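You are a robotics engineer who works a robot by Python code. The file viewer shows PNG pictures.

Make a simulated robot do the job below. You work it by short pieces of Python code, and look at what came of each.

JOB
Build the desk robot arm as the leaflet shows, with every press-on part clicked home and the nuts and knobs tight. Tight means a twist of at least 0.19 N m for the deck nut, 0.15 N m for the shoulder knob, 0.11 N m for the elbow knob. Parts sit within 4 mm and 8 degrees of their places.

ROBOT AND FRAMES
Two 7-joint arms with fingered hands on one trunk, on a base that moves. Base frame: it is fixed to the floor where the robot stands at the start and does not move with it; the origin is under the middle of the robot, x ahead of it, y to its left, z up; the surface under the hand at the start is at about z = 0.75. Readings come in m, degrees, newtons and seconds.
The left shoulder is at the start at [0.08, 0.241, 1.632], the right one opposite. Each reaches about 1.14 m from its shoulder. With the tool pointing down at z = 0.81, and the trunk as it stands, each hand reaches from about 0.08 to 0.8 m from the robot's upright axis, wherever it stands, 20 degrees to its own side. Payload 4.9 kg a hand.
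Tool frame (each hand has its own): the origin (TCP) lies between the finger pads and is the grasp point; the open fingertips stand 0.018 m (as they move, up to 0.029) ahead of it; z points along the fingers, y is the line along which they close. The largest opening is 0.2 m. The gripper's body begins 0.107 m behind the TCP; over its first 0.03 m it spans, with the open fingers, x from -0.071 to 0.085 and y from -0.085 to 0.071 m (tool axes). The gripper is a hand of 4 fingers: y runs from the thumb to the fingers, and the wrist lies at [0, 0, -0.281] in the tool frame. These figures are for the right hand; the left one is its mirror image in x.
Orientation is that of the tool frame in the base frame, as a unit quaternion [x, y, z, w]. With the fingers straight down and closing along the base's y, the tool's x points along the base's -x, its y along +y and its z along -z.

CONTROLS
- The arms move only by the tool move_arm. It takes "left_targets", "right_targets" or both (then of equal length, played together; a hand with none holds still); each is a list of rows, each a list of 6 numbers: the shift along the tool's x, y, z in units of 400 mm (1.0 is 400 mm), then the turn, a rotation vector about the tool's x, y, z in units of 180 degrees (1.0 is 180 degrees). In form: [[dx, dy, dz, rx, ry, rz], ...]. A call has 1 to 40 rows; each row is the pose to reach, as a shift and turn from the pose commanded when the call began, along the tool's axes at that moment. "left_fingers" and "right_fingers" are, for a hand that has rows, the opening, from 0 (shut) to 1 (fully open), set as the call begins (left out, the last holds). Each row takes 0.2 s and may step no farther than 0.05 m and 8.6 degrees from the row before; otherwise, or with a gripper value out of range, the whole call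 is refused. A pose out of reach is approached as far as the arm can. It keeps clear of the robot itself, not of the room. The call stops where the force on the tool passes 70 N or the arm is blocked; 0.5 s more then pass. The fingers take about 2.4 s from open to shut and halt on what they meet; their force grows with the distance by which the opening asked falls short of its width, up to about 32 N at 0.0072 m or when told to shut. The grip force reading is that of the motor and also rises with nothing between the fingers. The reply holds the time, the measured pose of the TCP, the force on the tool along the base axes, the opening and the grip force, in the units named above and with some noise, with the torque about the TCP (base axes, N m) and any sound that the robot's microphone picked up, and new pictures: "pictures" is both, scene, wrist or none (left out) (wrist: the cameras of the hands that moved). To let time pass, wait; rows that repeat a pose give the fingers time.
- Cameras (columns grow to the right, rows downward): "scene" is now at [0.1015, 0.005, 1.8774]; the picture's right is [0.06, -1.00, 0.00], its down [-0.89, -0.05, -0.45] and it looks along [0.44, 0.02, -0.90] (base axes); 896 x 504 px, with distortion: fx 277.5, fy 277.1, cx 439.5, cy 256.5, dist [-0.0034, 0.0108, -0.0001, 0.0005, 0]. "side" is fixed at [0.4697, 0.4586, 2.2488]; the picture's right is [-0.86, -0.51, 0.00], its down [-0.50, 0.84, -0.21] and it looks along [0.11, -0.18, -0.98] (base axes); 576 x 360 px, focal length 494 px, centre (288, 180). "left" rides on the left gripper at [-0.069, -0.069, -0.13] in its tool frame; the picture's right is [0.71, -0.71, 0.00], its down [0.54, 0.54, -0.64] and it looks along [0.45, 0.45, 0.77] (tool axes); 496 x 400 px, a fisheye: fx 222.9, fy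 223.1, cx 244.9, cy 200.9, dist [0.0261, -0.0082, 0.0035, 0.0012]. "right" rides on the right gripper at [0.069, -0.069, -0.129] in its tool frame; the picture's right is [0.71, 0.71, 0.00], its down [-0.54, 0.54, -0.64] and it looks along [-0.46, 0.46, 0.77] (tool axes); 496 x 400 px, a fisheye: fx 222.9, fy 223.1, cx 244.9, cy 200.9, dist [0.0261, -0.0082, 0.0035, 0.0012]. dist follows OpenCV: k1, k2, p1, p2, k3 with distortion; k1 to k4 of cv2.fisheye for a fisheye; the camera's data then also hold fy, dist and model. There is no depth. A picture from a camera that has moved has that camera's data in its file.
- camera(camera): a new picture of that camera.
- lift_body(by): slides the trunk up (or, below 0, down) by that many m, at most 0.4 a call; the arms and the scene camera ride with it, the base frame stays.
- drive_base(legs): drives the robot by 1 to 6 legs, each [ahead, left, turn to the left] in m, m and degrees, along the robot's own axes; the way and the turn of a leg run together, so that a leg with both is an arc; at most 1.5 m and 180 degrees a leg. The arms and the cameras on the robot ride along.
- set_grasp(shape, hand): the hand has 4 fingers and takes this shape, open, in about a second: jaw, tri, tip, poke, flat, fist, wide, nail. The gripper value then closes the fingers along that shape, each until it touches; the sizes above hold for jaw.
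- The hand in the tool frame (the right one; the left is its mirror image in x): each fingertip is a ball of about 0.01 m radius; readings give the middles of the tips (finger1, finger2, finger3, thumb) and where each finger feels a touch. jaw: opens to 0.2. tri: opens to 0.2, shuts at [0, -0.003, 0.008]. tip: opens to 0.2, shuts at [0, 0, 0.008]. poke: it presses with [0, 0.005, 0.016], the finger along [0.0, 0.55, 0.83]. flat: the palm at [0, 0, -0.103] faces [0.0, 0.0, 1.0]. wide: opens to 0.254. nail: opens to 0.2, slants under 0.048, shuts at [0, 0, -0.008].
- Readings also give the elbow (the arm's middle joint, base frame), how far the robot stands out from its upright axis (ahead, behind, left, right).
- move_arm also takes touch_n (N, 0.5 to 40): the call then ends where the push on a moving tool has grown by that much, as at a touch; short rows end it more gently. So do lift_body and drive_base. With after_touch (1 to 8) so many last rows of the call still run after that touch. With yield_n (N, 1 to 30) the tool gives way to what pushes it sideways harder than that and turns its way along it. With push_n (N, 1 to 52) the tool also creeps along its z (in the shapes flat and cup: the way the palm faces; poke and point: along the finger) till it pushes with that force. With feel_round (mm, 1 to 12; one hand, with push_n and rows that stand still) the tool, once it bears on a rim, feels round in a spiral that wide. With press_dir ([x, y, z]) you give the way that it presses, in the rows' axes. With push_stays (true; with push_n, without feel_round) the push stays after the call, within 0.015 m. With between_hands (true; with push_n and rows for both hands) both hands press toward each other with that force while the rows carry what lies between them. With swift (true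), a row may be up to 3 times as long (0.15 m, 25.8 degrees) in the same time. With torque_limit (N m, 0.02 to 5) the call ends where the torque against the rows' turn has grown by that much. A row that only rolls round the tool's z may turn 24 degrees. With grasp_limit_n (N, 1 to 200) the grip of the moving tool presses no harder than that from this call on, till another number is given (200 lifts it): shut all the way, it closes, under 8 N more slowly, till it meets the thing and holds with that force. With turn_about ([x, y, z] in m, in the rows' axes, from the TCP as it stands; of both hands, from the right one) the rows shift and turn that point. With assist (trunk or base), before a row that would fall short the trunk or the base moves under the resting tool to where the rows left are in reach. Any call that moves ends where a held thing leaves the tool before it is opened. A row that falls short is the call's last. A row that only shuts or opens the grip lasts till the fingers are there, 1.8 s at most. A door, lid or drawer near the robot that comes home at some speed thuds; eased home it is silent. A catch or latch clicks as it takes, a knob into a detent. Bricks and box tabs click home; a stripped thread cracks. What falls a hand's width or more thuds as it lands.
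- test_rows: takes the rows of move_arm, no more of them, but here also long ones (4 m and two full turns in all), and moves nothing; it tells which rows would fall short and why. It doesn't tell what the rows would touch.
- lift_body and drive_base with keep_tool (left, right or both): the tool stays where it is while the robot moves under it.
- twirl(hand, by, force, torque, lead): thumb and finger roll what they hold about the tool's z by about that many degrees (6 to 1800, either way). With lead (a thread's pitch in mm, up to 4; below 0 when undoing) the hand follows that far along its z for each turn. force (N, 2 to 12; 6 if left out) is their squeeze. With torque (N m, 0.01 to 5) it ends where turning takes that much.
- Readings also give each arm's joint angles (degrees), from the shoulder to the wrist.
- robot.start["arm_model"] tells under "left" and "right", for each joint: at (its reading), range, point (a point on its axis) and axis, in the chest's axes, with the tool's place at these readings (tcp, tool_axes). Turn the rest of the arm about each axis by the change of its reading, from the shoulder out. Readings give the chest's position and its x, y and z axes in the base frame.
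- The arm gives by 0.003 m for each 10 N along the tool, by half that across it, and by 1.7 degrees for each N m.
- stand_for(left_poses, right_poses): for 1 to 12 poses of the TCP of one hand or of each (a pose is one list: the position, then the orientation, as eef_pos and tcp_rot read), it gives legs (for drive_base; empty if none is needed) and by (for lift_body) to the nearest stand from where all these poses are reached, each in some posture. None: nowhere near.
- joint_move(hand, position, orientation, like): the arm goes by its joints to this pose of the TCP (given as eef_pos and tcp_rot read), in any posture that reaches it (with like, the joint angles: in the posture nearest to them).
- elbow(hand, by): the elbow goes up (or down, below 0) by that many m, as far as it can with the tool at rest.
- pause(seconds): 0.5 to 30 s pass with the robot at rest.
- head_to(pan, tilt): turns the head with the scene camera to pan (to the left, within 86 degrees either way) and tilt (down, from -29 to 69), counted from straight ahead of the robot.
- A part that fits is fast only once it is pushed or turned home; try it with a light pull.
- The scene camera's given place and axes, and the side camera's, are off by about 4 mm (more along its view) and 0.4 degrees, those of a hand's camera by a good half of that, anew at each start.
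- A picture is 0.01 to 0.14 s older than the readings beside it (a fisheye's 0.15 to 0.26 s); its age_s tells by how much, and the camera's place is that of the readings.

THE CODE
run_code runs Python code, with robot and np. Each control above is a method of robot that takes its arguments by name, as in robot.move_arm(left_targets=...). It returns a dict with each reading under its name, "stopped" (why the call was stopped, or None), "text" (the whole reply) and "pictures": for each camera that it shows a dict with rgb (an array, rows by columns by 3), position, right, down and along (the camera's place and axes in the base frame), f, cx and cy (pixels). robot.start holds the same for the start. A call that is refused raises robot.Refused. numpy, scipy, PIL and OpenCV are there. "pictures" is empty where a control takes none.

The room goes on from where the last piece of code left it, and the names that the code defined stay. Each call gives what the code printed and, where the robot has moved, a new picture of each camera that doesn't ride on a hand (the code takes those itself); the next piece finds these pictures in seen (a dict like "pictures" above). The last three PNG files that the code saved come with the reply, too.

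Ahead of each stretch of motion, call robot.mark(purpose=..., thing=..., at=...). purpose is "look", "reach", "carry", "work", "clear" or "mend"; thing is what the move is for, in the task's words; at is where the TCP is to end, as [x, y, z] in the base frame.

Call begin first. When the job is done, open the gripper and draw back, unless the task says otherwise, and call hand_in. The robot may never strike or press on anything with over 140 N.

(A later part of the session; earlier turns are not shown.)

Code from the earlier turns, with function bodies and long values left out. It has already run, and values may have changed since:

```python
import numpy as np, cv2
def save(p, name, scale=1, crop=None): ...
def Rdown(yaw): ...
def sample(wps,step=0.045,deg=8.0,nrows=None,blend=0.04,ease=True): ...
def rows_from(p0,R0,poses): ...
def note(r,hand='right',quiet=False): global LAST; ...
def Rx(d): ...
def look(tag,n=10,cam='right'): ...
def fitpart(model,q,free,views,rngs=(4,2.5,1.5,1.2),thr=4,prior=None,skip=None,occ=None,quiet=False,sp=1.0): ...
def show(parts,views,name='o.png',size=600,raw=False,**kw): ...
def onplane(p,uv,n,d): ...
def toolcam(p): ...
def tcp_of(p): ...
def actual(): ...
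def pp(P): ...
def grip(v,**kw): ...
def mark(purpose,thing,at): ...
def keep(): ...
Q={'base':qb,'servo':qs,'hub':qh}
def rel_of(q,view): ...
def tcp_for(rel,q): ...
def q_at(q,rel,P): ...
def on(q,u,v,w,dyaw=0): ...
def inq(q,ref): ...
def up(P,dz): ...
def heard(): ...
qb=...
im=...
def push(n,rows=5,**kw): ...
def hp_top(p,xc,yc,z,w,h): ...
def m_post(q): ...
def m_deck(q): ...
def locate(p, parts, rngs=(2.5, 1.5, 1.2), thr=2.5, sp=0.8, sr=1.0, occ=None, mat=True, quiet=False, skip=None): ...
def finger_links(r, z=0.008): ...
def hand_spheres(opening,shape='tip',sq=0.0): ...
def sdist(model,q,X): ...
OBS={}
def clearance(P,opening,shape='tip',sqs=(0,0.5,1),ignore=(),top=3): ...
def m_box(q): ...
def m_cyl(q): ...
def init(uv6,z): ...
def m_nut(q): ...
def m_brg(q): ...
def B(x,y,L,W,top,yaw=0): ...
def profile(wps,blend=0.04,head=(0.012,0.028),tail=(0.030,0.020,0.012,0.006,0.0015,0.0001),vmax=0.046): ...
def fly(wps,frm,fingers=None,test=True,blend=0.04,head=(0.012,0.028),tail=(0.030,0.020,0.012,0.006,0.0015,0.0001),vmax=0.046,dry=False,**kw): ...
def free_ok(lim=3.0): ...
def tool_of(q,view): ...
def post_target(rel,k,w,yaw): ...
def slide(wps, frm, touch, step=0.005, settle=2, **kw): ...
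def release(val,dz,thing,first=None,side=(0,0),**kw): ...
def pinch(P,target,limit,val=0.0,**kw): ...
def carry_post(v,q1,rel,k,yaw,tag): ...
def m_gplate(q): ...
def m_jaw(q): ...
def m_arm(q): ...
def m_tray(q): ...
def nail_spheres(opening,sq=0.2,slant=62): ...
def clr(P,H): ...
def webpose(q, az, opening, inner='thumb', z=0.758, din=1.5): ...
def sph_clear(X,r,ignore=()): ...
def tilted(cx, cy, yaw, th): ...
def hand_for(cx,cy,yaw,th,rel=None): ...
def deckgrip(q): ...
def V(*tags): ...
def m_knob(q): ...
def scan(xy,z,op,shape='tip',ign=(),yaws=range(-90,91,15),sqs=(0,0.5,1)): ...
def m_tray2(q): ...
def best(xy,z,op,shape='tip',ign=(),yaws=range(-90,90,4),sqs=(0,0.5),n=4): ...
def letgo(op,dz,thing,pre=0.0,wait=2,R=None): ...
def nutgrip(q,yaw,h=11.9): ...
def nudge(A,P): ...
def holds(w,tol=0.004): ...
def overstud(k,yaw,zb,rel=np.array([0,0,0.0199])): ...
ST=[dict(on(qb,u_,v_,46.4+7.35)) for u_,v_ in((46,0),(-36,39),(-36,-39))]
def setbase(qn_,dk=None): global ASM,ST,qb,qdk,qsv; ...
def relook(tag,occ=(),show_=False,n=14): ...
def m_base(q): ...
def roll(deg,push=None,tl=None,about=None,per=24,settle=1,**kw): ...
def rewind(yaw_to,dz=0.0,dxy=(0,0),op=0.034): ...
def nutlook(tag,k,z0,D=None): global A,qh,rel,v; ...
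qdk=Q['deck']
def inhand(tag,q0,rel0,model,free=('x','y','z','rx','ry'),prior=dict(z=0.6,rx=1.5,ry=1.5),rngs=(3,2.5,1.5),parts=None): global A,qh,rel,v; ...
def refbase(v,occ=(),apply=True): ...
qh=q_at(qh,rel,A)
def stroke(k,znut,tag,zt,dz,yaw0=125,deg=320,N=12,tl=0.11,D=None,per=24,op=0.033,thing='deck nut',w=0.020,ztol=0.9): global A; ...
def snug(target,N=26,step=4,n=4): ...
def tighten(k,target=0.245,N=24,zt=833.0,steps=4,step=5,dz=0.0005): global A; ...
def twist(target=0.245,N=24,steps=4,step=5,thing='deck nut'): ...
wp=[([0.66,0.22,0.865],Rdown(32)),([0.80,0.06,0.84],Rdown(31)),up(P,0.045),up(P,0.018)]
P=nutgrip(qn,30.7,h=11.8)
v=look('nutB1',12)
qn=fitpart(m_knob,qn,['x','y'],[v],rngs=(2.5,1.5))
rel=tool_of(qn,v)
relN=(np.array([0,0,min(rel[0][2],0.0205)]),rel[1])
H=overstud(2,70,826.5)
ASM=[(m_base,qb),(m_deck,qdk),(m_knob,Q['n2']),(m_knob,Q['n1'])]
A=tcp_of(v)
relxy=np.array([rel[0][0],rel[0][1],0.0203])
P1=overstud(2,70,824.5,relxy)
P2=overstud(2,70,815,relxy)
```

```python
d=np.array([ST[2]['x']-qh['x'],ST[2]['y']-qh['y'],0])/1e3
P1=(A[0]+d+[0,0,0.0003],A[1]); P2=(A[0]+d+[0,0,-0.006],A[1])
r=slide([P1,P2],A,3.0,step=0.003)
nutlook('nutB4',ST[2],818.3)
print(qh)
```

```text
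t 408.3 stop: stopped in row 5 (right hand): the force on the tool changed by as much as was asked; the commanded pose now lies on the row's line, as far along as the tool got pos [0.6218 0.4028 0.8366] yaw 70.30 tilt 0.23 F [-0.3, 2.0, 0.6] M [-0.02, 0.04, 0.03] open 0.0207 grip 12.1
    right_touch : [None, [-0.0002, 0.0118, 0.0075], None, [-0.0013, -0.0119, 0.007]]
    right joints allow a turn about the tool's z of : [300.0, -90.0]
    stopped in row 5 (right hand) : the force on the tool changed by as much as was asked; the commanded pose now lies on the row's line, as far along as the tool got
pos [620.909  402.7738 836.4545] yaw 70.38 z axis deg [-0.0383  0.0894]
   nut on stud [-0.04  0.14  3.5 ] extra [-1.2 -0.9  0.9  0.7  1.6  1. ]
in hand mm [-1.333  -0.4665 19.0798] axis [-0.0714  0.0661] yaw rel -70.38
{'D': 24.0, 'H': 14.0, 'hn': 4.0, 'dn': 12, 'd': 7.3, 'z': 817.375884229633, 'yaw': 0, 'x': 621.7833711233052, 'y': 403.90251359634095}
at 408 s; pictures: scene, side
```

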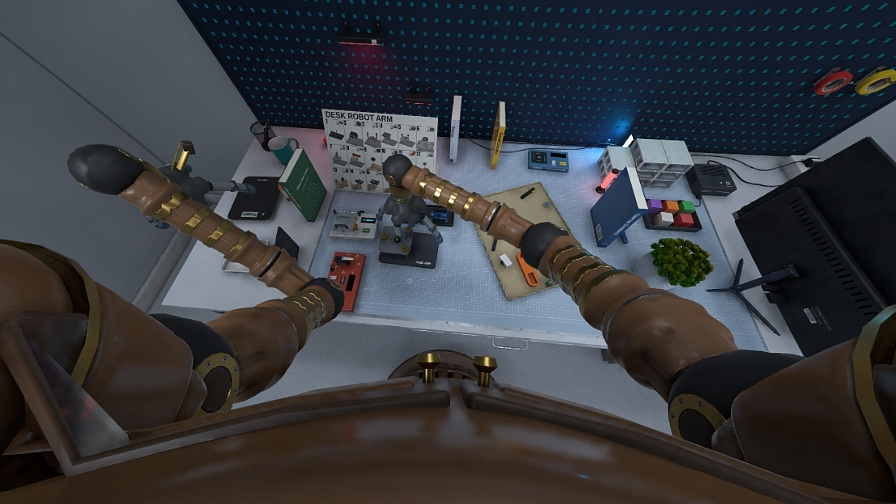

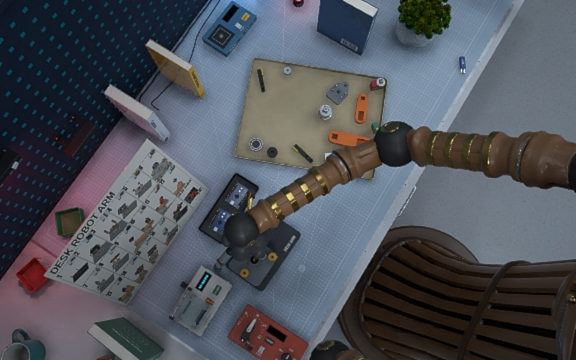

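```python
r=letgo(0.036,0.017,'deck nut')
mark('reach','deck nut',[ST[2]['x']/1e3,ST[2]['y']/1e3,0.8355])
r=robot.set_grasp(shape='jaw',hand='right'); note(r)
A=actual()
P=(np.array([ST[2]['x']/1e3,ST[2]['y']/1e3,0.852]),Rdown(125))
poses=sample([A,P],0.003,7.0)
print(len(poses))
r=robot.move_arm(right_targets=rows_from(A[0],A[1],poses+[P]),right_fingers=0.034/0.2); note(r)
nutlook('nutB5',ST[2],818.0)
print(qh)
```

```text
t 410.6 stop: None pos [0.6206 0.4028 0.8543] yaw 70.30 tilt 0.16 F [1.0, 0.4, 0.5] M [-0.01, 0.02, 0.03] open 0.0372 grip 0.1
    right joints allow a turn about the tool's z of : [300.0, -90.0]
t 411.5 stop: None pos [0.6207 0.4029 0.8543] yaw 70.30 tilt 0.00 F [0.0, 0.4, 0.6] M [-0.02, 0.0, -0.01] open 0.1908 grip 0.1
9
t 414.0 stop: None pos [0.6236 0.4045 0.8521] yaw 124.87 tilt 0.11 F [0.2, 0.1, -0.7] M [-0.01, 0.02, 0.03] open 0.045 grip 3.3
    right joints allow a turn about the tool's z of : [350.0, -30.0]
pos [623.2367 402.7615 852.4497] yaw 124.84 z axis deg [-0.0328  0.0952]
   nut on stud [-0.13  0.03  3.97] extra [-0.2 -1.3  0.1 -0.1  0.4  0.1]
in hand mm [-1.5648  0.5266 34.5993] axis [-0.0968 -0.0275] yaw rel -124.84
{'D': 24.0, 'H': 14.0, 'hn': 4.0, 'dn': 12, 'd': 7.3, 'z': 817.8528198607561, 'yaw': 0, 'x': 621.8906001228842, 'y': 403.80233320059847}
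at 414 s; pictures: scene, side
```

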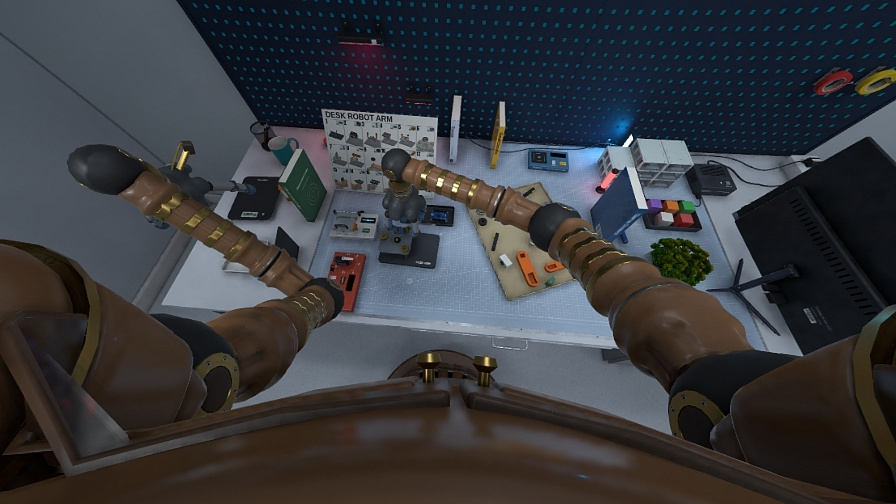

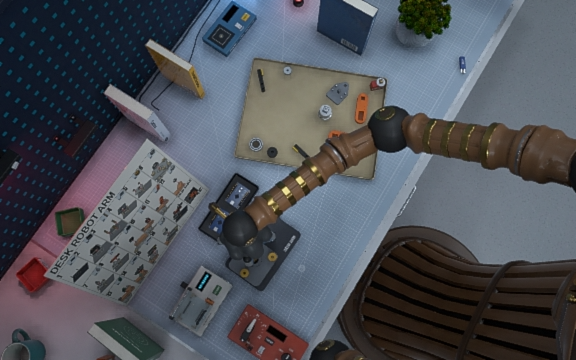

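```python
P=(np.array([ST[2]['x']/1e3,ST[2]['y']/1e3,0.8360]),A[1])
r=slide([(P[0]+[0,0,0.012],P[1]),P],A,4.0,step=0.005)
nutlook('nutB6',ST[2],818.0)
d=(P[0]-A[0])*1e3; print(d)
if np.hypot(*d[:2])>1.2 or abs(d[2])>1.0: A=nudge(A,P)
r=robot.move_arm(right_targets=[[0.]*6],right_fingers=0.0,grasp_limit_n=12); note(r); holds(0.020,0.006)
mark('work','deck nut',P[0])
r=roll(320,push=2,settle=2)
note(robot.pause(seconds=0.5),quiet=True)
nutlook('nutB7',ST[2],817.0)
```

```text
t 416.1 stop: None pos [0.6218 0.4047 0.8365] yaw 124.82 tilt 0.26 F [-0.8, 0.8, -0.4] M [0.0, 0.0, -0.01] open 0.0334 grip 0.0
    right joints allow a turn about the tool's z of : [350.0, -30.0]
pos [622.1308 403.4654 837.3003] yaw 124.72 z axis deg [-0.0212  0.1174]
   nut on stud [-0.17 -0.01  4.12] extra [ 0.8 -2.6  0.4  0.3  0.8  1.7]
in hand mm [-0.3205  0.0114 19.3033] axis [-0.1086 -0.0494] yaw rel -124.72
[-0.2004  0.4658 -1.3003]
t 417.8 stop: None pos [0.6213 0.4056 0.8339] yaw 124.82 tilt 0.26 F [0.1, 0.3, 0.5] M [0.0, -0.01, -0.01] open 0.0185 grip 8.7
    left_mean force : [0.03, -0.21, -0.27]
    right_mean force : [0.15, 0.25, 0.4]
    right_touch : [[0.0129, -0.0002, 0.0076], [0.0001, 0.0128, 0.0084], [-0.0108, 0.0001, 0.008], [0.0003, -0.0109, 0.0079]]
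    right joints allow a turn about the tool's z of : [350.0, -30.0]
t 423.2 stop: None pos [0.6226 0.4057 0.8328] yaw 165.07 tilt 0.16 F [-0.1, -0.8, 2.2] M [0.01, -0.02, 0.01] open 0.0174 grip 12.3
    left_mean force : [0.3, 0.01, -0.4]
    right_mean force : [0.12, -1.11, 4.19]
    right_touch : [[0.0108, -0.0003, 0.0061], [0.0012, 0.0136, 0.0068], [-0.0126, -0.0013, 0.0054], [-0.0003, -0.0107, 0.0072]]
    right joints allow a turn about the tool's z of : [30.0, -350.0]
pos [621.8527 404.7157 831.5365] yaw 165.13 z axis deg [-0.0509  0.078 ]
   nut on stud [0.07 0.07 3.45] extra [ 0.7 -2.2 -0.5  0.9  0.   0.4]
in hand mm [ 0.2089  0.6952 14.2031] axis [-0.0692 -0.0623] yaw rel -165.13
at 424 s; pictures: scene, side
```

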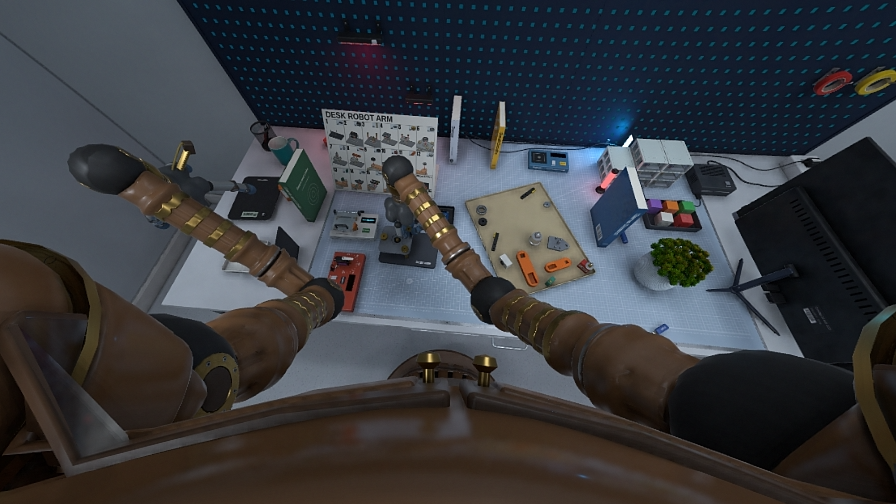

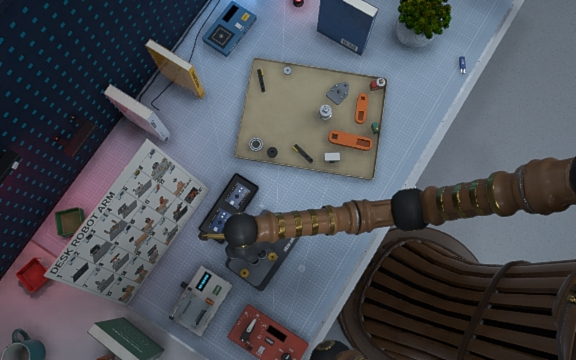

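```python
r=stroke(ST[2],817.3,'nutB8',835.3,3.0,ztol=1.3)
if not r['stopped']:
    r=stroke(ST[2],816.3,'nutB9',835.0,(835.0-A[0][2]*1e3),ztol=1.3)
```

```text
t 428.0 stop: None pos [0.6223 0.4045 0.835 ] yaw 124.82 tilt 0.36 F [0.0, -0.5, -0.7] M [0.0, 0.0, -0.01] open 0.0328 grip 0.0
    left_mean force : [-0.22, 0.19, -0.22]
    right_mean force : [-0.06, 0.08, 0.07]
    right joints allow a turn about the tool's z of : [350.0, -30.0]
pos [621.5977 404.9907 834.6269] yaw 124.72 z axis deg [0.0695 0.302 ]
   nut on stud [-0.33 -0.1   3.39] extra [ 0.1 -1.1 -0.8  0.9 -0.2  0.8]
in hand mm [ 1.4492  0.5286 17.3483] axis [-0.2086 -0.2291] yaw rel -124.72
t 433.4 stop: None pos [0.6216 0.4058 0.8343] yaw 164.71 tilt 0.26 F [0.1, 0.5, -0.4] M [-0.01, -0.02, 0.02] open 0.0165 grip 11.8
    left_mean force : [-0.08, -0.08, 0.08]
    right_mean force : [-0.55, 0.05, 0.05]
    right_touch : [[0.0132, 0.0008, 0.0089], [-0.0006, 0.0142, 0.0086], [-0.0123, 0.0001, 0.0078], [0.0015, -0.011, 0.0086]]
    right joints allow a turn about the tool's z of : [30.0, -350.0]
pos [621.6702 404.5531 833.9005] yaw 164.68 z axis deg [-0.0992  0.0991]
   nut on stud [ 0.05 -0.    2.81] extra [ 0.9 -1.2  0.1 -0.4  0.9  0.5]
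in hand mm [ 0.4439  0.4976 17.209 ] axis [-0.1218 -0.0694] yaw rel -164.68
t 437.9 stop: None pos [0.6219 0.4061 0.8361] yaw 125.08 tilt 0.26 F [-0.1, -0.4, 0.5] M [0.03, 0.01, -0.01] open 0.0326 grip 0.0
    left_mean force : [0.19, -0.13, 0.35]
    right_mean force : [-0.16, -0.15, -0.22]
    right joints allow a turn about the tool's z of : [350.0, -30.0]
pos [621.6427 404.6241 836.1324] yaw 125.05 z axis deg [0.0891 0.1347]
   nut on stud [-0.36 -0.04  2.3 ] extra [ 0.4 -2.   0.2  0.5  0.4  2.5]
in hand mm [ 1.0596  0.4162 19.9532] axis [-0.0591 -0.1503] yaw rel -125.05
t 442.9 stop: None pos [0.622  0.4054 0.8341] yaw 164.94 tilt 0.16 F [0.5, -1.8, 0.1] M [-0.03, -0.04, 0.03] open 0.0175 grip 12.5
    left_mean force : [-0.1, -0.28, 0.43]
    right_mean force : [0.77, -3.01, -0.16]
    right_touch : [[0.0121, -0.0002, 0.0086], [0.0002, 0.0139, 0.0087], [-0.0118, 0.0008, 0.0079], [-0.0009, -0.0116, 0.0078]]
    right joints allow a turn about the tool's z of : [30.0, -350.0]
pos [621.7794 404.5197 834.8322] yaw 164.78 z axis deg [-0.0044  0.203 ]
   nut on stud [0.03 0.06 1.99] extra [-0.  -0.6 -0.   0.8 -0.8  1.5]
in hand mm [ 0.2554  0.5796 18.9581] axis [-0.0575 -0.1947] yaw rel -164.78
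at 443 s; pictures: scene, side
```

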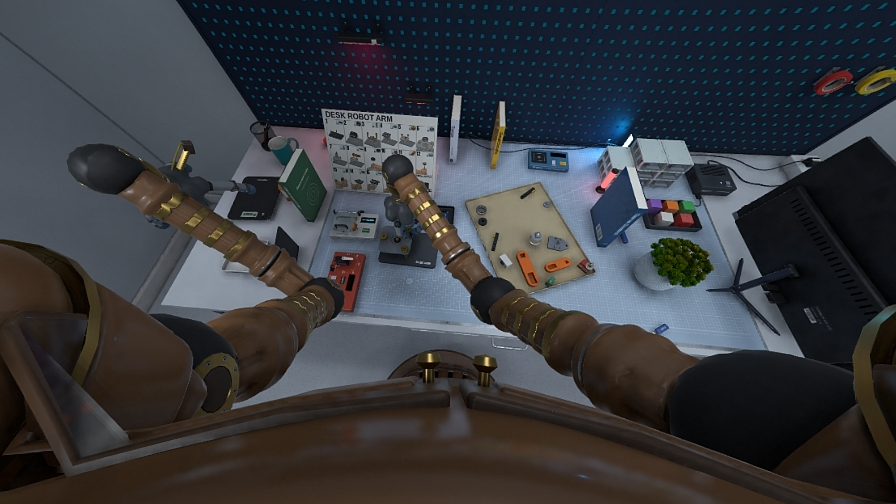

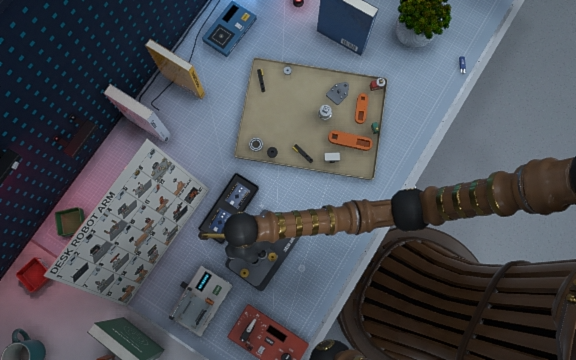

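```python
r=stroke(ST[2],815.6,'nutB10',834.6,(834.6-A[0][2]*1e3),ztol=1.3)
if not r['stopped']:
    r=stroke(ST[2],814.7,'nutB11',834.3,(834.3-A[0][2]*1e3),ztol=1.3)
```

```text
t 447.8 stop: None pos [0.6228 0.406  0.8357] yaw 125.08 tilt 0.16 F [-0.2, 0.1, -0.1] M [0.04, -0.03, 0.02] open 0.0323 grip 0.0
    left_mean force : [0.29, 0.2, -0.36]
    right_mean force : [-0.14, -0.13, 0.09]
    right joints allow a turn about the tool's z of : [350.0, -30.0]
pos [622.8158 404.5286 835.1504] yaw 125.20 z axis deg [ 0.1317 -0.0596]
   nut on stud [-0.39 -0.26  1.97] extra [ 0.9 -0.6 -0.4  0.8  1.3  0.6]
in hand mm [ 0.4049  1.14   19.302 ] axis [ 0.1246 -0.0733] yaw rel -125.20
t 452.9 stop: None pos [0.6215 0.4059 0.834 ] yaw 165.07 tilt 0.11 F [0.7, 1.0, -2.1] M [-0.06, 0.0, 0.03] open 0.0177 grip 12.5
    left_mean force : [-0.25, 0.19, 0.15]
    right_mean force : [-0.26, 0.52, -2.53]
    right_touch : [[0.0117, 0.0012, 0.0084], [-0.0014, 0.0137, 0.0079], [-0.0124, 0.0001, 0.0074], [0.0005, -0.0101, 0.0071]]
    right joints allow a turn about the tool's z of : [30.0, -350.0]
pos [621.9935 404.591  833.8503] yaw 165.20 z axis deg [-0.1162  0.1849]
   nut on stud [-0.03  0.    1.03] extra [ 1.1 -2.3  0.1 -0.1  1.3  0.9]
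in hand mm [ 0.1663  0.7373 18.9368] axis [-0.1596 -0.1491] yaw rel -165.20
t 457.8 stop: None pos [0.6226 0.407  0.8361] yaw 125.23 tilt 0.11 F [0.1, 0.2, 0.6] M [0.01, -0.03, -0.02] open 0.0341 grip 0.0
    left_mean force : [0.58, 0.33, -0.03]
    right_mean force : [0.32, 0.22, 0.56]
    right joints allow a turn about the tool's z of : [350.0, -30.0]
pos [621.9482 404.8254 834.8858] yaw 125.25 z axis deg [-0.0311  0.0331]
   nut on stud [-0.22 -0.06  0.6 ] extra [ 0.1 -1.8  0.  -0.   1.3 -0.9]
in hand mm [ 0.9433  0.6236 20.4037] axis [-0.045   0.0063] yaw rel -125.25
t 462.8 stop: stopped in row 16 (right hand): the torque grew by the amount asked; the commanded pose is now the measured one pos [0.6252 0.4045 0.8363] yaw 169.33 tilt 0.32 F [1.6, -0.9, 0.0] M [0.0, -0.03, 0.27] open 0.0202 grip 11.9
    right_touch : [[0.0103, 0.004, 0.0086], [0.0011, 0.0128, 0.0084], [-0.0143, -0.001, 0.0079], [0.0001, -0.011, 0.0078]]
    right joints allow a turn about the tool's z of : [40.0, -340.0]
    stopped in row 16 (right hand) : the torque grew by the amount asked; the commanded pose is now the measured one
pos [623.263  403.924  835.1429] yaw 169.48 z axis deg [-0.035   0.2456]
   nut on stud [0.05 0.11 0.33] extra [ 0.7 -0.6  0.1 -0.5  0.6 -0.6]
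in hand mm [-1.3964  0.2796 20.9304] axis [-0.0792 -0.2351] yaw rel -169.48
at 463 s; pictures: scene, side
```

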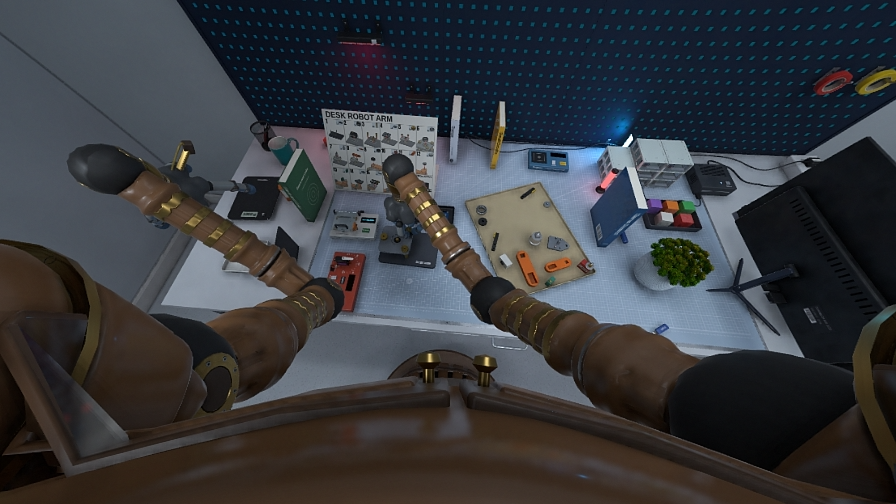

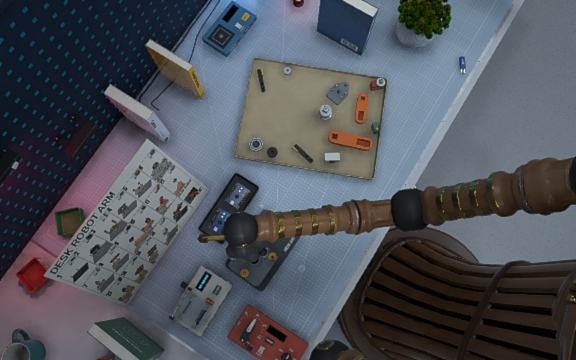

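```python
print(LAST['right_moment'],LAST.get('right_mean force'),LAST['right_touch'])
from PIL import Image
im=Image.fromarray(v['rgb']).resize((992,800),Image.LANCZOS); im.save('/tmp/a.png')
print([k for k in v.keys()])
```

```text
[-0.04, -0.05, 0.19] [1.08, -1.52, 0.73] [[0.0111, 0.002, 0.0078], [-0.0041, 0.0133, 0.0083], [-0.0125, -0.0023, 0.0081], [-0.0001, -0.01, 0.008]]
Traceback (most recent call last):
  File "code172", line 3, in <module>
    im=Image.fromarray(v['rgb']).resize((992,800),Image.LANCZOS); im.save('/tmp/a.png')
       ~~~~~~~~~~~~~~~^^^^^^^^^^
TypeError: Cannot handle this data type: (1, 1, 3), <f4
at 463 s; pictures: none, as the robot has not moved
```

```python
im=Image.fromarray(np.clip(v['rgb'],0,255).astype(np.uint8)).resize((1240,1000),Image.LANCZOS); im.save('/tmp/a.png')
print([k for k in v.keys()])
```

```text
['position', 'right', 'down', 'along', 'f', 'cx', 'cy', 'fy', 'dist', 'model', 'age_s', 'rgb', 'tag', 'read', 'position0', 'R0', 'extra', 'fm', 'ld', 'lg']
at 463 s; pictures: a.png
```

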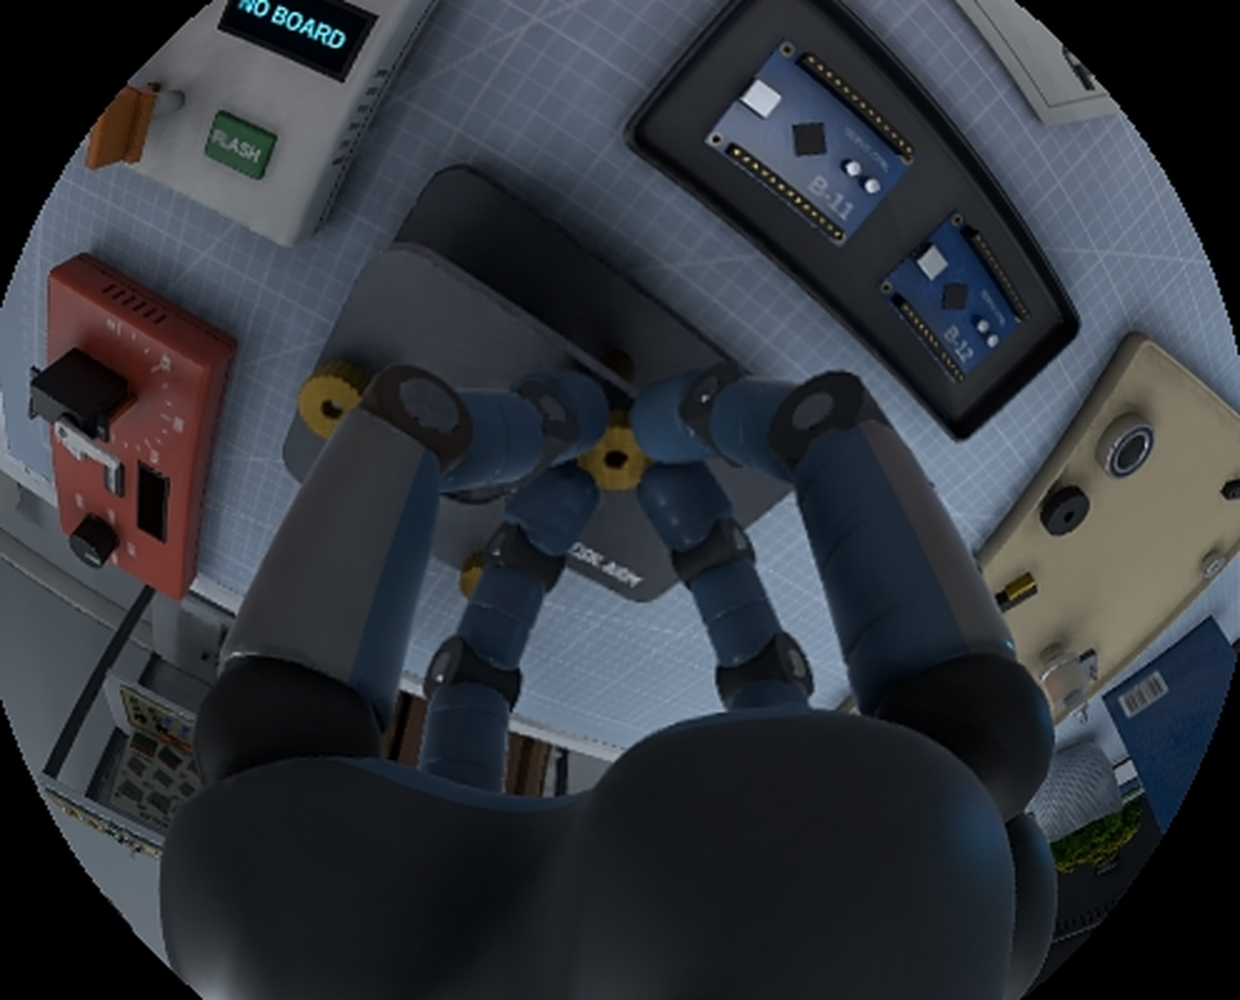

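```python
r=twist(target=0.235,N=22,steps=3,step=4)
```

```text
t 464.0 stop: None pos [0.6228 0.4059 0.8361] yaw 169.22 tilt 0.26 F [-0.7, -2.5, 1.2] M [-0.01, -0.05, 0.15] open 0.0194 grip 22.0
    left_mean force : [-0.34, 0.4, 0.16]
    right_mean force : [-0.41, -1.84, 1.49]
    right_touch : [[0.0108, 0.0002, 0.0086], [-0.0039, 0.0133, 0.0081], [-0.0132, -0.0007, 0.0085], [-0.0007, -0.0112, 0.0074]]
    right joints allow a turn about the tool's z of : [40.0, -340.0]
   tips [[0.0179, 0.002, 0.0057], [-0.0035, 0.0197, 0.0086], [-0.019, -0.0018, 0.0086], [0.0, -0.0177, 0.0067]]
t 464.7 stop: None pos [0.6225 0.406  0.8361] yaw 165.64 tilt 0.11 F [-2.7, -1.9, 2.3] M [0.0, -0.02, 0.13] open 0.0194 grip 22.3
    right_touch : [[0.0115, 0.001, 0.0075], [-0.0024, 0.0132, 0.0081], [-0.0134, -0.0016, 0.0078], [-0.0006, -0.0117, 0.0081]]
    right joints allow a turn about the tool's z of : [30.0, -350.0]
    [[18.0, 1.6, 5.5], [-1.5, 20.2, 8.4], [-19.0, -0.3, 8.6], [0.1, -16.2, 7.3]]
t 465.8 stop: None pos [0.6221 0.4051 0.8353] yaw 161.36 tilt 0.36 F [-6.1, -0.7, 2.4] M [-0.02, -0.05, 0.16] open 0.0196 grip 21.8
    right_touch : [[0.0116, 0.0, 0.008], [-0.0012, 0.0127, 0.0075], [-0.0129, 0.0003, 0.0086], [0.001, -0.0112, 0.0078]]
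    right joints allow a turn about the tool's z of : [30.0, -350.0]
    [[18.4, -1.0, 6.4], [-1.1, 19.4, 7.9], [-18.6, -0.1, 6.9], [0.7, -17.9, 7.4]]
t 466.6 stop: None pos [0.6217 0.4052 0.8413] yaw 157.40 tilt 0.46 F [-7.6, -1.3, 12.8] M [-0.06, 0.19, 0.17] open 0.0188 grip 22.0
    right_touch : [[0.0126, -0.0001, 0.0158], [-0.0001, 0.0124, 0.0147], [-0.0119, 0.0, 0.0152], [0.0008, -0.0114, 0.0145]]
    right joints allow a turn about the tool's z of : [30.0, -360.0]
    [[15.2, -3.9, 5.9], [0.3, 15.4, 5.2], [-13.7, 1.4, 5.1], [-0.1, -11.2, 3.8]]
at 467 s; pictures: scene, side
```

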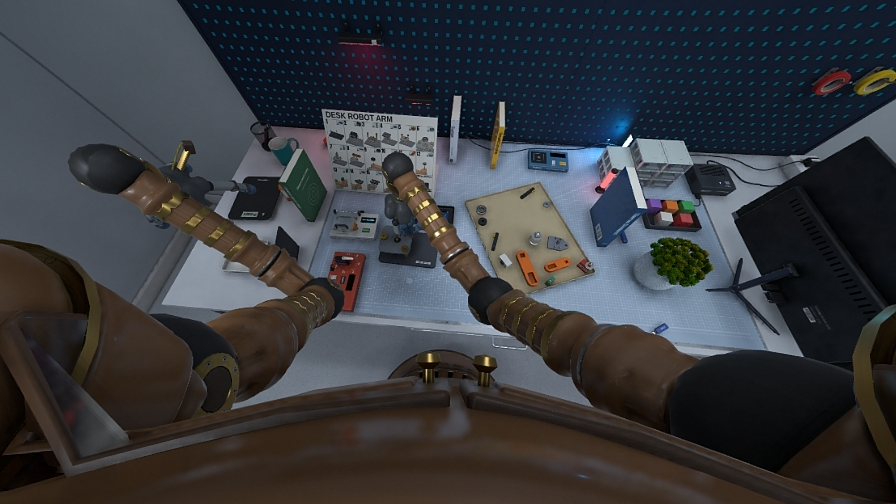

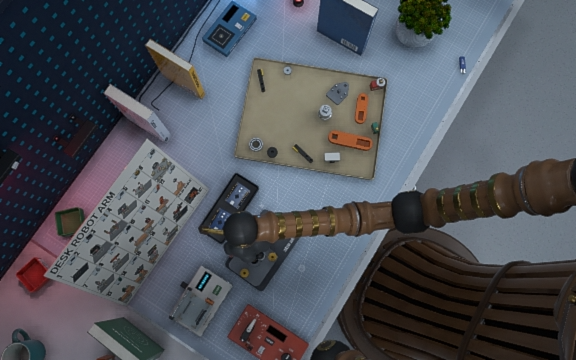

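```python
mark('mend','deck nut',[ST[2]['x']/1e3,ST[2]['y']/1e3,0.8335])
A0=actual()
r=robot.move_arm(right_targets=[[0,0,0,0,0,-a/180] for a in (0,0,10,28,42,45,45)],right_fingers=0.034/0.2); note(r)
note(robot.pause(seconds=0.5),quiet=True)
nutlook('nutB12',ST[2],814)
refq=refbase(v,[(m_knob,qh)])
print(refq)
```

```text
t 469.6 stop: None pos [0.6225 0.4059 0.836 ] yaw -157.74 tilt 0.36 F [-0.7, -0.3, -0.9] M [-0.03, -0.04, 0.02] open 0.036 grip 0.1
    right joints allow a turn about the tool's z of : [70.0, -310.0]
pos [623.2053 405.0008 835.6123] yaw -157.76 z axis deg [0.0424 0.2768]
   nut on stud [0.06 0.12 0.18] extra [ 1.8 -0.6  0.3  0.8 -0.   0.2]
in hand mm [-1.7227  0.4878 21.5411] axis [ 0.1441 -0.2402] yaw rel 157.76
mat only: base [-0.76  0.73  0.11] deck [-0.3  -0.43  0.08] mat n 419 mad 0.14
({'x': 584.8429502092837, 'y': 441.94962734352816, 'z': 760.1303955279708, 'yaw': 85.97066380400955, 'bx': -40.27203285932997, 'L': 210.9044998978631, 'W': 140.80515792080342, 'r': 12.445875534934535, 'T': 5.5, 'px': -7, 'pl': 65.01999551958407, 'pw': 40.9938203163056, 'pt': 4.677096369138038, 'ph': 15.030545673181802, 's1': 45.93569992596415, 's2': -36.08309547461915, 's3': 39.12085182771585, 'sd': 5.675991415881928, 'sh': 61.86514784982076}, {'x': 585.9953594471393, 'y': 441.82084404733945, 'z': np.float64(806.6303955279708), 'yaw': 85.94769114512764, 'bx': 4.345573073073152, 'L': 110.946357905555, 'W': 105.94329037434773, 'r': 14.511240800592038, 'T': 7.351056449888866, 'D': 43.824129487900976, 'rd': 3.2261263088674164, 'd': 24.9951496194484, 'hd': 7.297921401948279, 's1': 46, 's2': -36, 's3': 39, 'rx': 0, 'ry': 0})
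at 470 s; pictures: scene, side
```

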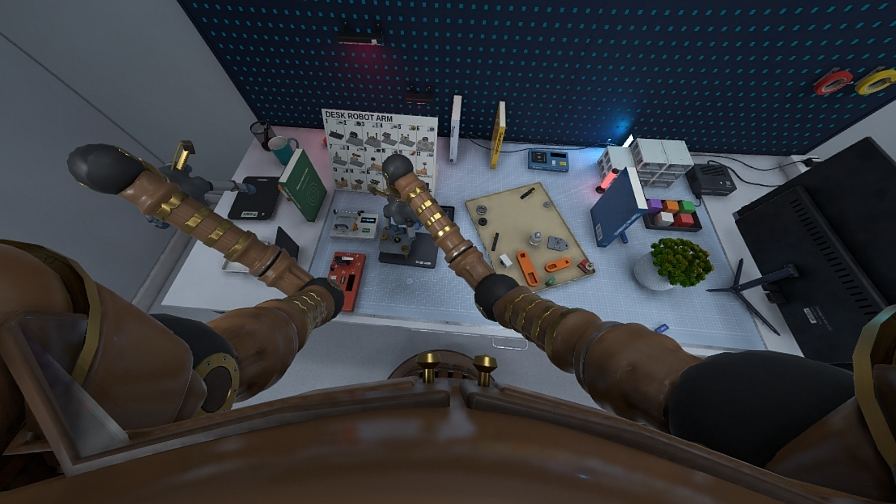

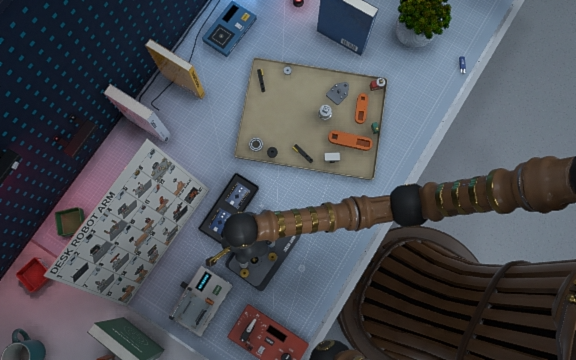

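```python
P=(np.array([ST[2]['x']/1e3,ST[2]['y']/1e3,0.8336]),A[1])
A=nudge(A,P)
nutlook('nutB13',ST[2],814)
d=(P[0]-A[0])*1e3; print(d, LAST['right_force'] if 'right_force' in LAST else LAST.keys())
```

```text
pos [623.2754 404.9732 835.2766] yaw -157.80 z axis deg [0.0716 0.3092]
   nut on stud [0.07 0.05 0.21] extra [2.8 1.6 2.  0.3 1.1 1.4]
in hand mm [-1.7238  0.4682 21.1829] axis [ 0.1831 -0.2592] yaw rel 157.80
[-1.345  -1.042  -1.6766] [0.6, -0.1, -0.1]
at 471 s; pictures: scene, side
```

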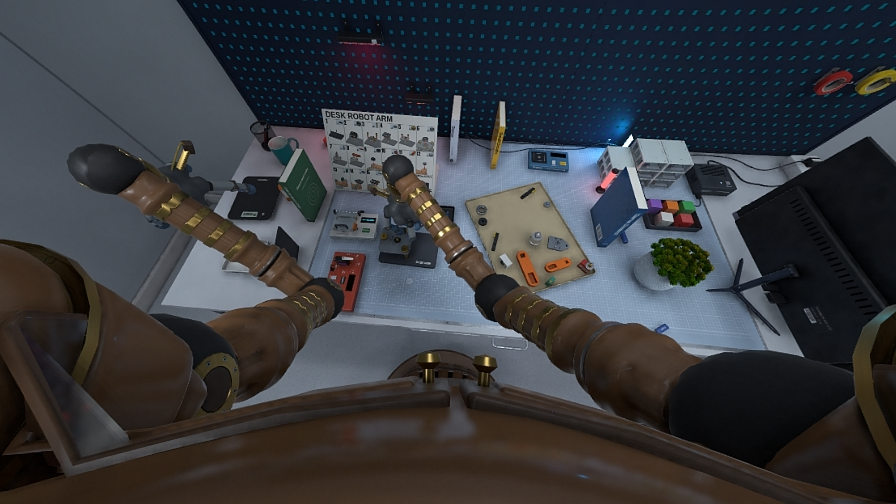

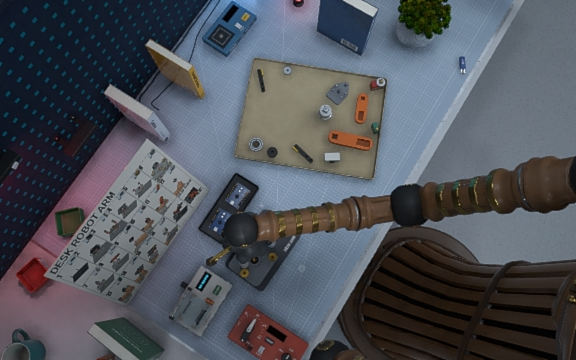

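```python
nutlook('nutB14',ST[2],814)
d=(P[0]-A[0])*1e3; print(d, v['read'] if not isinstance(v['read'],dict) else {k:v['read'][k] for k in ('right_eef_pos',)})
```

```text
pos [623.2472 404.9782 835.2685] yaw -157.79 z axis deg [0.0736 0.3063]
   nut on stud [0.07 0.07 0.21] extra [2.8 1.6 2.  0.3 1.2 1.4]
in hand mm [-1.7176  0.4715 21.1746] axis [ 0.1839 -0.2557] yaw rel 157.79
[-1.3168 -1.047  -1.6685] {'right_eef_pos': [0.6214, 0.4044, 0.8339]}
at 471 s; pictures: none, as the robot has not moved
```

```python
A=nudge(A,P)
nutlook('nutB15',ST[2],814)
d=(P[0]-A[0])*1e3; print(d, LAST['right_force'])
if np.hypot(*d[:2])<1.3 and -0.9<d[2]<0.7:
    r=twist(target=0.235,N=24,steps=4,step=5)
```

```text
pos [621.3915 403.7431 832.702 ] yaw -157.91 z axis deg [-0.0077  0.4525]
   nut on stud [-0.05 -0.06  0.19] extra [ 0.5 -0.1  0.6  0.6  0.5  0.4]
in hand mm [ 0.5522  0.2354 18.6364] axis [ 0.1631 -0.4222] yaw rel 157.91
[0.5389 0.1881 0.898 ] [-1.1, 1.2, 3.6]
at 471 s; pictures: scene, side
```

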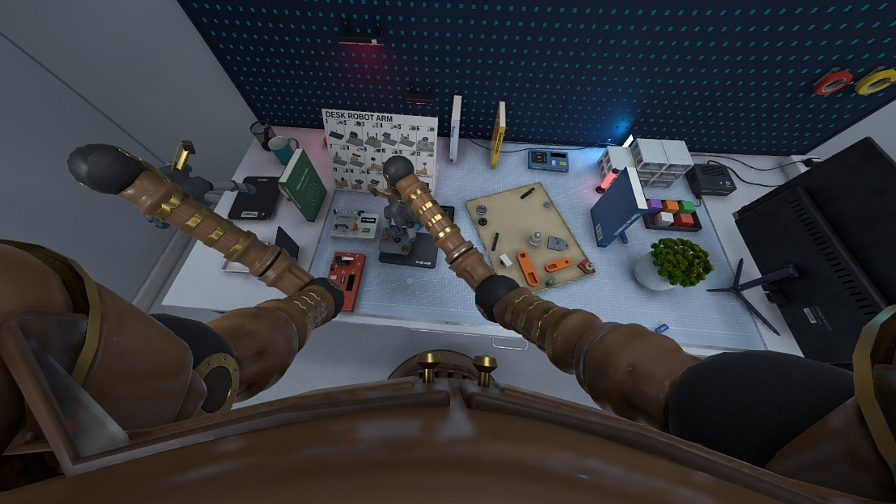

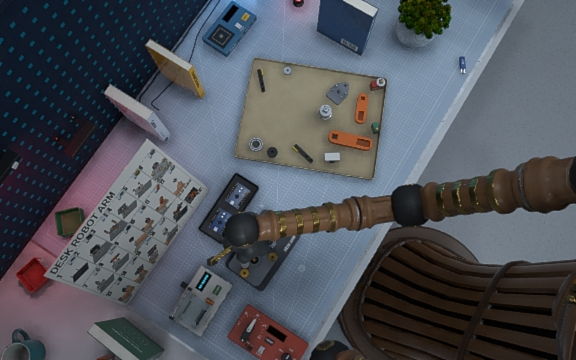

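```python
r=twist(target=0.26,N=24,steps=4,step=5)
```

```text
t 472.9 stop: None pos [0.621  0.4039 0.833 ] yaw -157.85 tilt 0.23 F [2.2, -1.3, -0.8] M [-0.02, -0.07, 0.0] open 0.0165 grip 24.0
    left_mean force : [-0.11, -0.23, -0.02]
    right_mean force : [-0.54, 0.38, 4.56]
    right_touch : [[0.014, 0.0007, 0.0084], [0.0006, 0.012, 0.008], [-0.0101, 0.0004, 0.0074], [0.0003, -0.0132, 0.0072]]
    right joints allow a turn about the tool's z of : [70.0, -310.0]
   tips [[0.0195, 0.0006, 0.008], [-0.0008, 0.0159, 0.0077], [-0.0147, 0.0003, 0.0086], [0.0001, -0.0182, 0.0077]]
t 473.8 stop: None pos [0.6216 0.4032 0.833 ] yaw -162.64 tilt 0.16 F [1.7, -1.5, 2.0] M [-0.05, 0.01, -0.03] open 0.0172 grip 24.1
    right_touch : [[0.0138, 0.001, 0.0065], [0.0016, 0.0114, 0.0069], [-0.0103, 0.0012, 0.0072], [0.0005, -0.0133, 0.0058]]
    right joints allow a turn about the tool's z of : [70.0, -320.0]
    [[16.5, 1.2, 6.5], [0.9, 13.3, 6.8], [-13.9, 0.9, 6.4], [0.4, -15.5, 5.8]]
t 474.8 stop: None pos [0.6217 0.4028 0.8331] yaw -167.71 tilt 0.34 F [0.4, -3.4, 0.2] M [-0.06, -0.11, -0.02] open 0.017 grip 23.8
    right_touch : [[0.0133, -0.0014, 0.0067], [0.0019, 0.0108, 0.0068], [-0.01, 0.003, 0.006], [-0.0002, -0.0124, 0.0069]]
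    right joints allow a turn about the tool's z of : [60.0, -320.0]
    [[16.7, -1.2, 7.1], [1.9, 14.6, 6.8], [-14.3, 2.9, 6.2], [0.1, -16.8, 6.8]]
t 475.6 stop: None pos [0.6213 0.4033 0.8331] yaw -172.78 tilt 0.26 F [1.0, -3.8, 2.7] M [-0.05, -0.02, 0.0] open 0.0168 grip 24.2
    right_touch : [[0.0142, -0.0028, 0.0065], [0.0039, 0.0108, 0.0065], [-0.0095, 0.0039, 0.0054], [0.0008, -0.0124, 0.0074]]
    right joints allow a turn about the tool's z of : [60.0, -330.0]
    [[17.7, -4.7, 6.9], [5.6, 13.5, 7.2], [-12.8, 5.5, 5.2], [-1.2, -15.2, 7.0]]
t 476.7 stop: None pos [0.6217 0.4033 0.8325] yaw -178.28 tilt 0.32 F [2.6, -3.7, 5.0] M [-0.13, 0.12, -0.11] open 0.0162 grip 23.6
    right_touch : [[0.0123, -0.006, 0.0059], [0.005, 0.0102, 0.0057], [-0.0018, 0.0097, 0.0085], [0.0012, -0.0141, 0.008]]
    right joints allow a turn about the tool's z of : [50.0, -330.0]
    [[15.3, -7.3, 6.7], [7.5, 11.5, 6.4], [-5.0, 12.6, 1.3], [-0.7, -17.4, 6.6]]
at 477 s; pictures: scene, side
```

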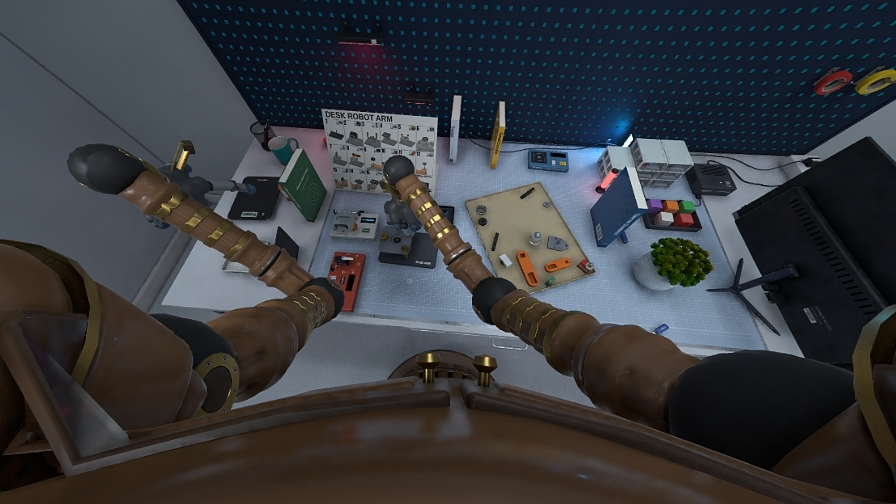

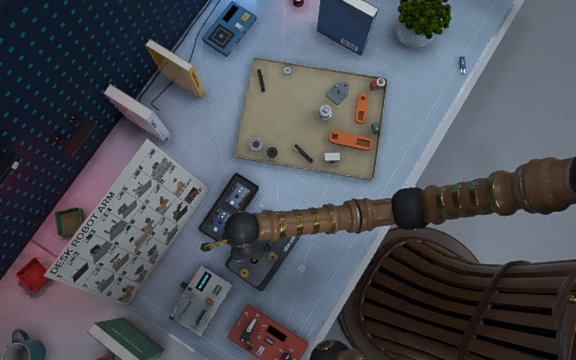

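```python
mark('mend','deck nut',[ST[2]['x']/1e3,ST[2]['y']/1e3,0.834])
r=robot.move_arm(right_targets=[[0,0,-0.0012/0.4,0,0,-a/180] for a in (0,0,10,24,34,36,36)],right_fingers=0.034/0.2); note(r)
note(robot.pause(seconds=0.5),quiet=True)
nutlook('nutB16',ST[2],814)
print(LAST['right_force'], (np.array(LAST['right_fingertips'])*1e3).round(1).tolist())
im=Image.fromarray(np.clip(v['rgb'],0,255).astype(np.uint8)[100:280,150:340]).resize((950,900),Image.LANCZOS); im.save('/tmp/a.png')
```

```text
t 478.2 stop: None pos [0.6196 0.4041 0.8325] yaw -141.57 tilt 0.26 F [-0.2, 0.0, 0.5] M [0.04, -0.02, -0.01] open 0.0355 grip 0.1
    right joints allow a turn about the tool's z of : [90.0, -300.0]
pos [621.0349 403.2666 833.3095] yaw -141.85 z axis deg [-0.2533  0.124 ]
   nut on stud [-0.02  0.11  0.25] extra [ 2.  -0.2 -0.1  1.1  1.8 -0.6]
in hand mm [ 1.0559  0.0548 19.1797] axis [-0.1226 -0.254 ] yaw rel 141.85
[0.4, -0.2, 0.0] [[26.9, 0.0, 7.6], [1.1, 26.2, 8.1], [-26.6, 0.1, 8.1], [-0.4, -26.7, 7.9]]
at 479 s; pictures: scene, side, a.png
```

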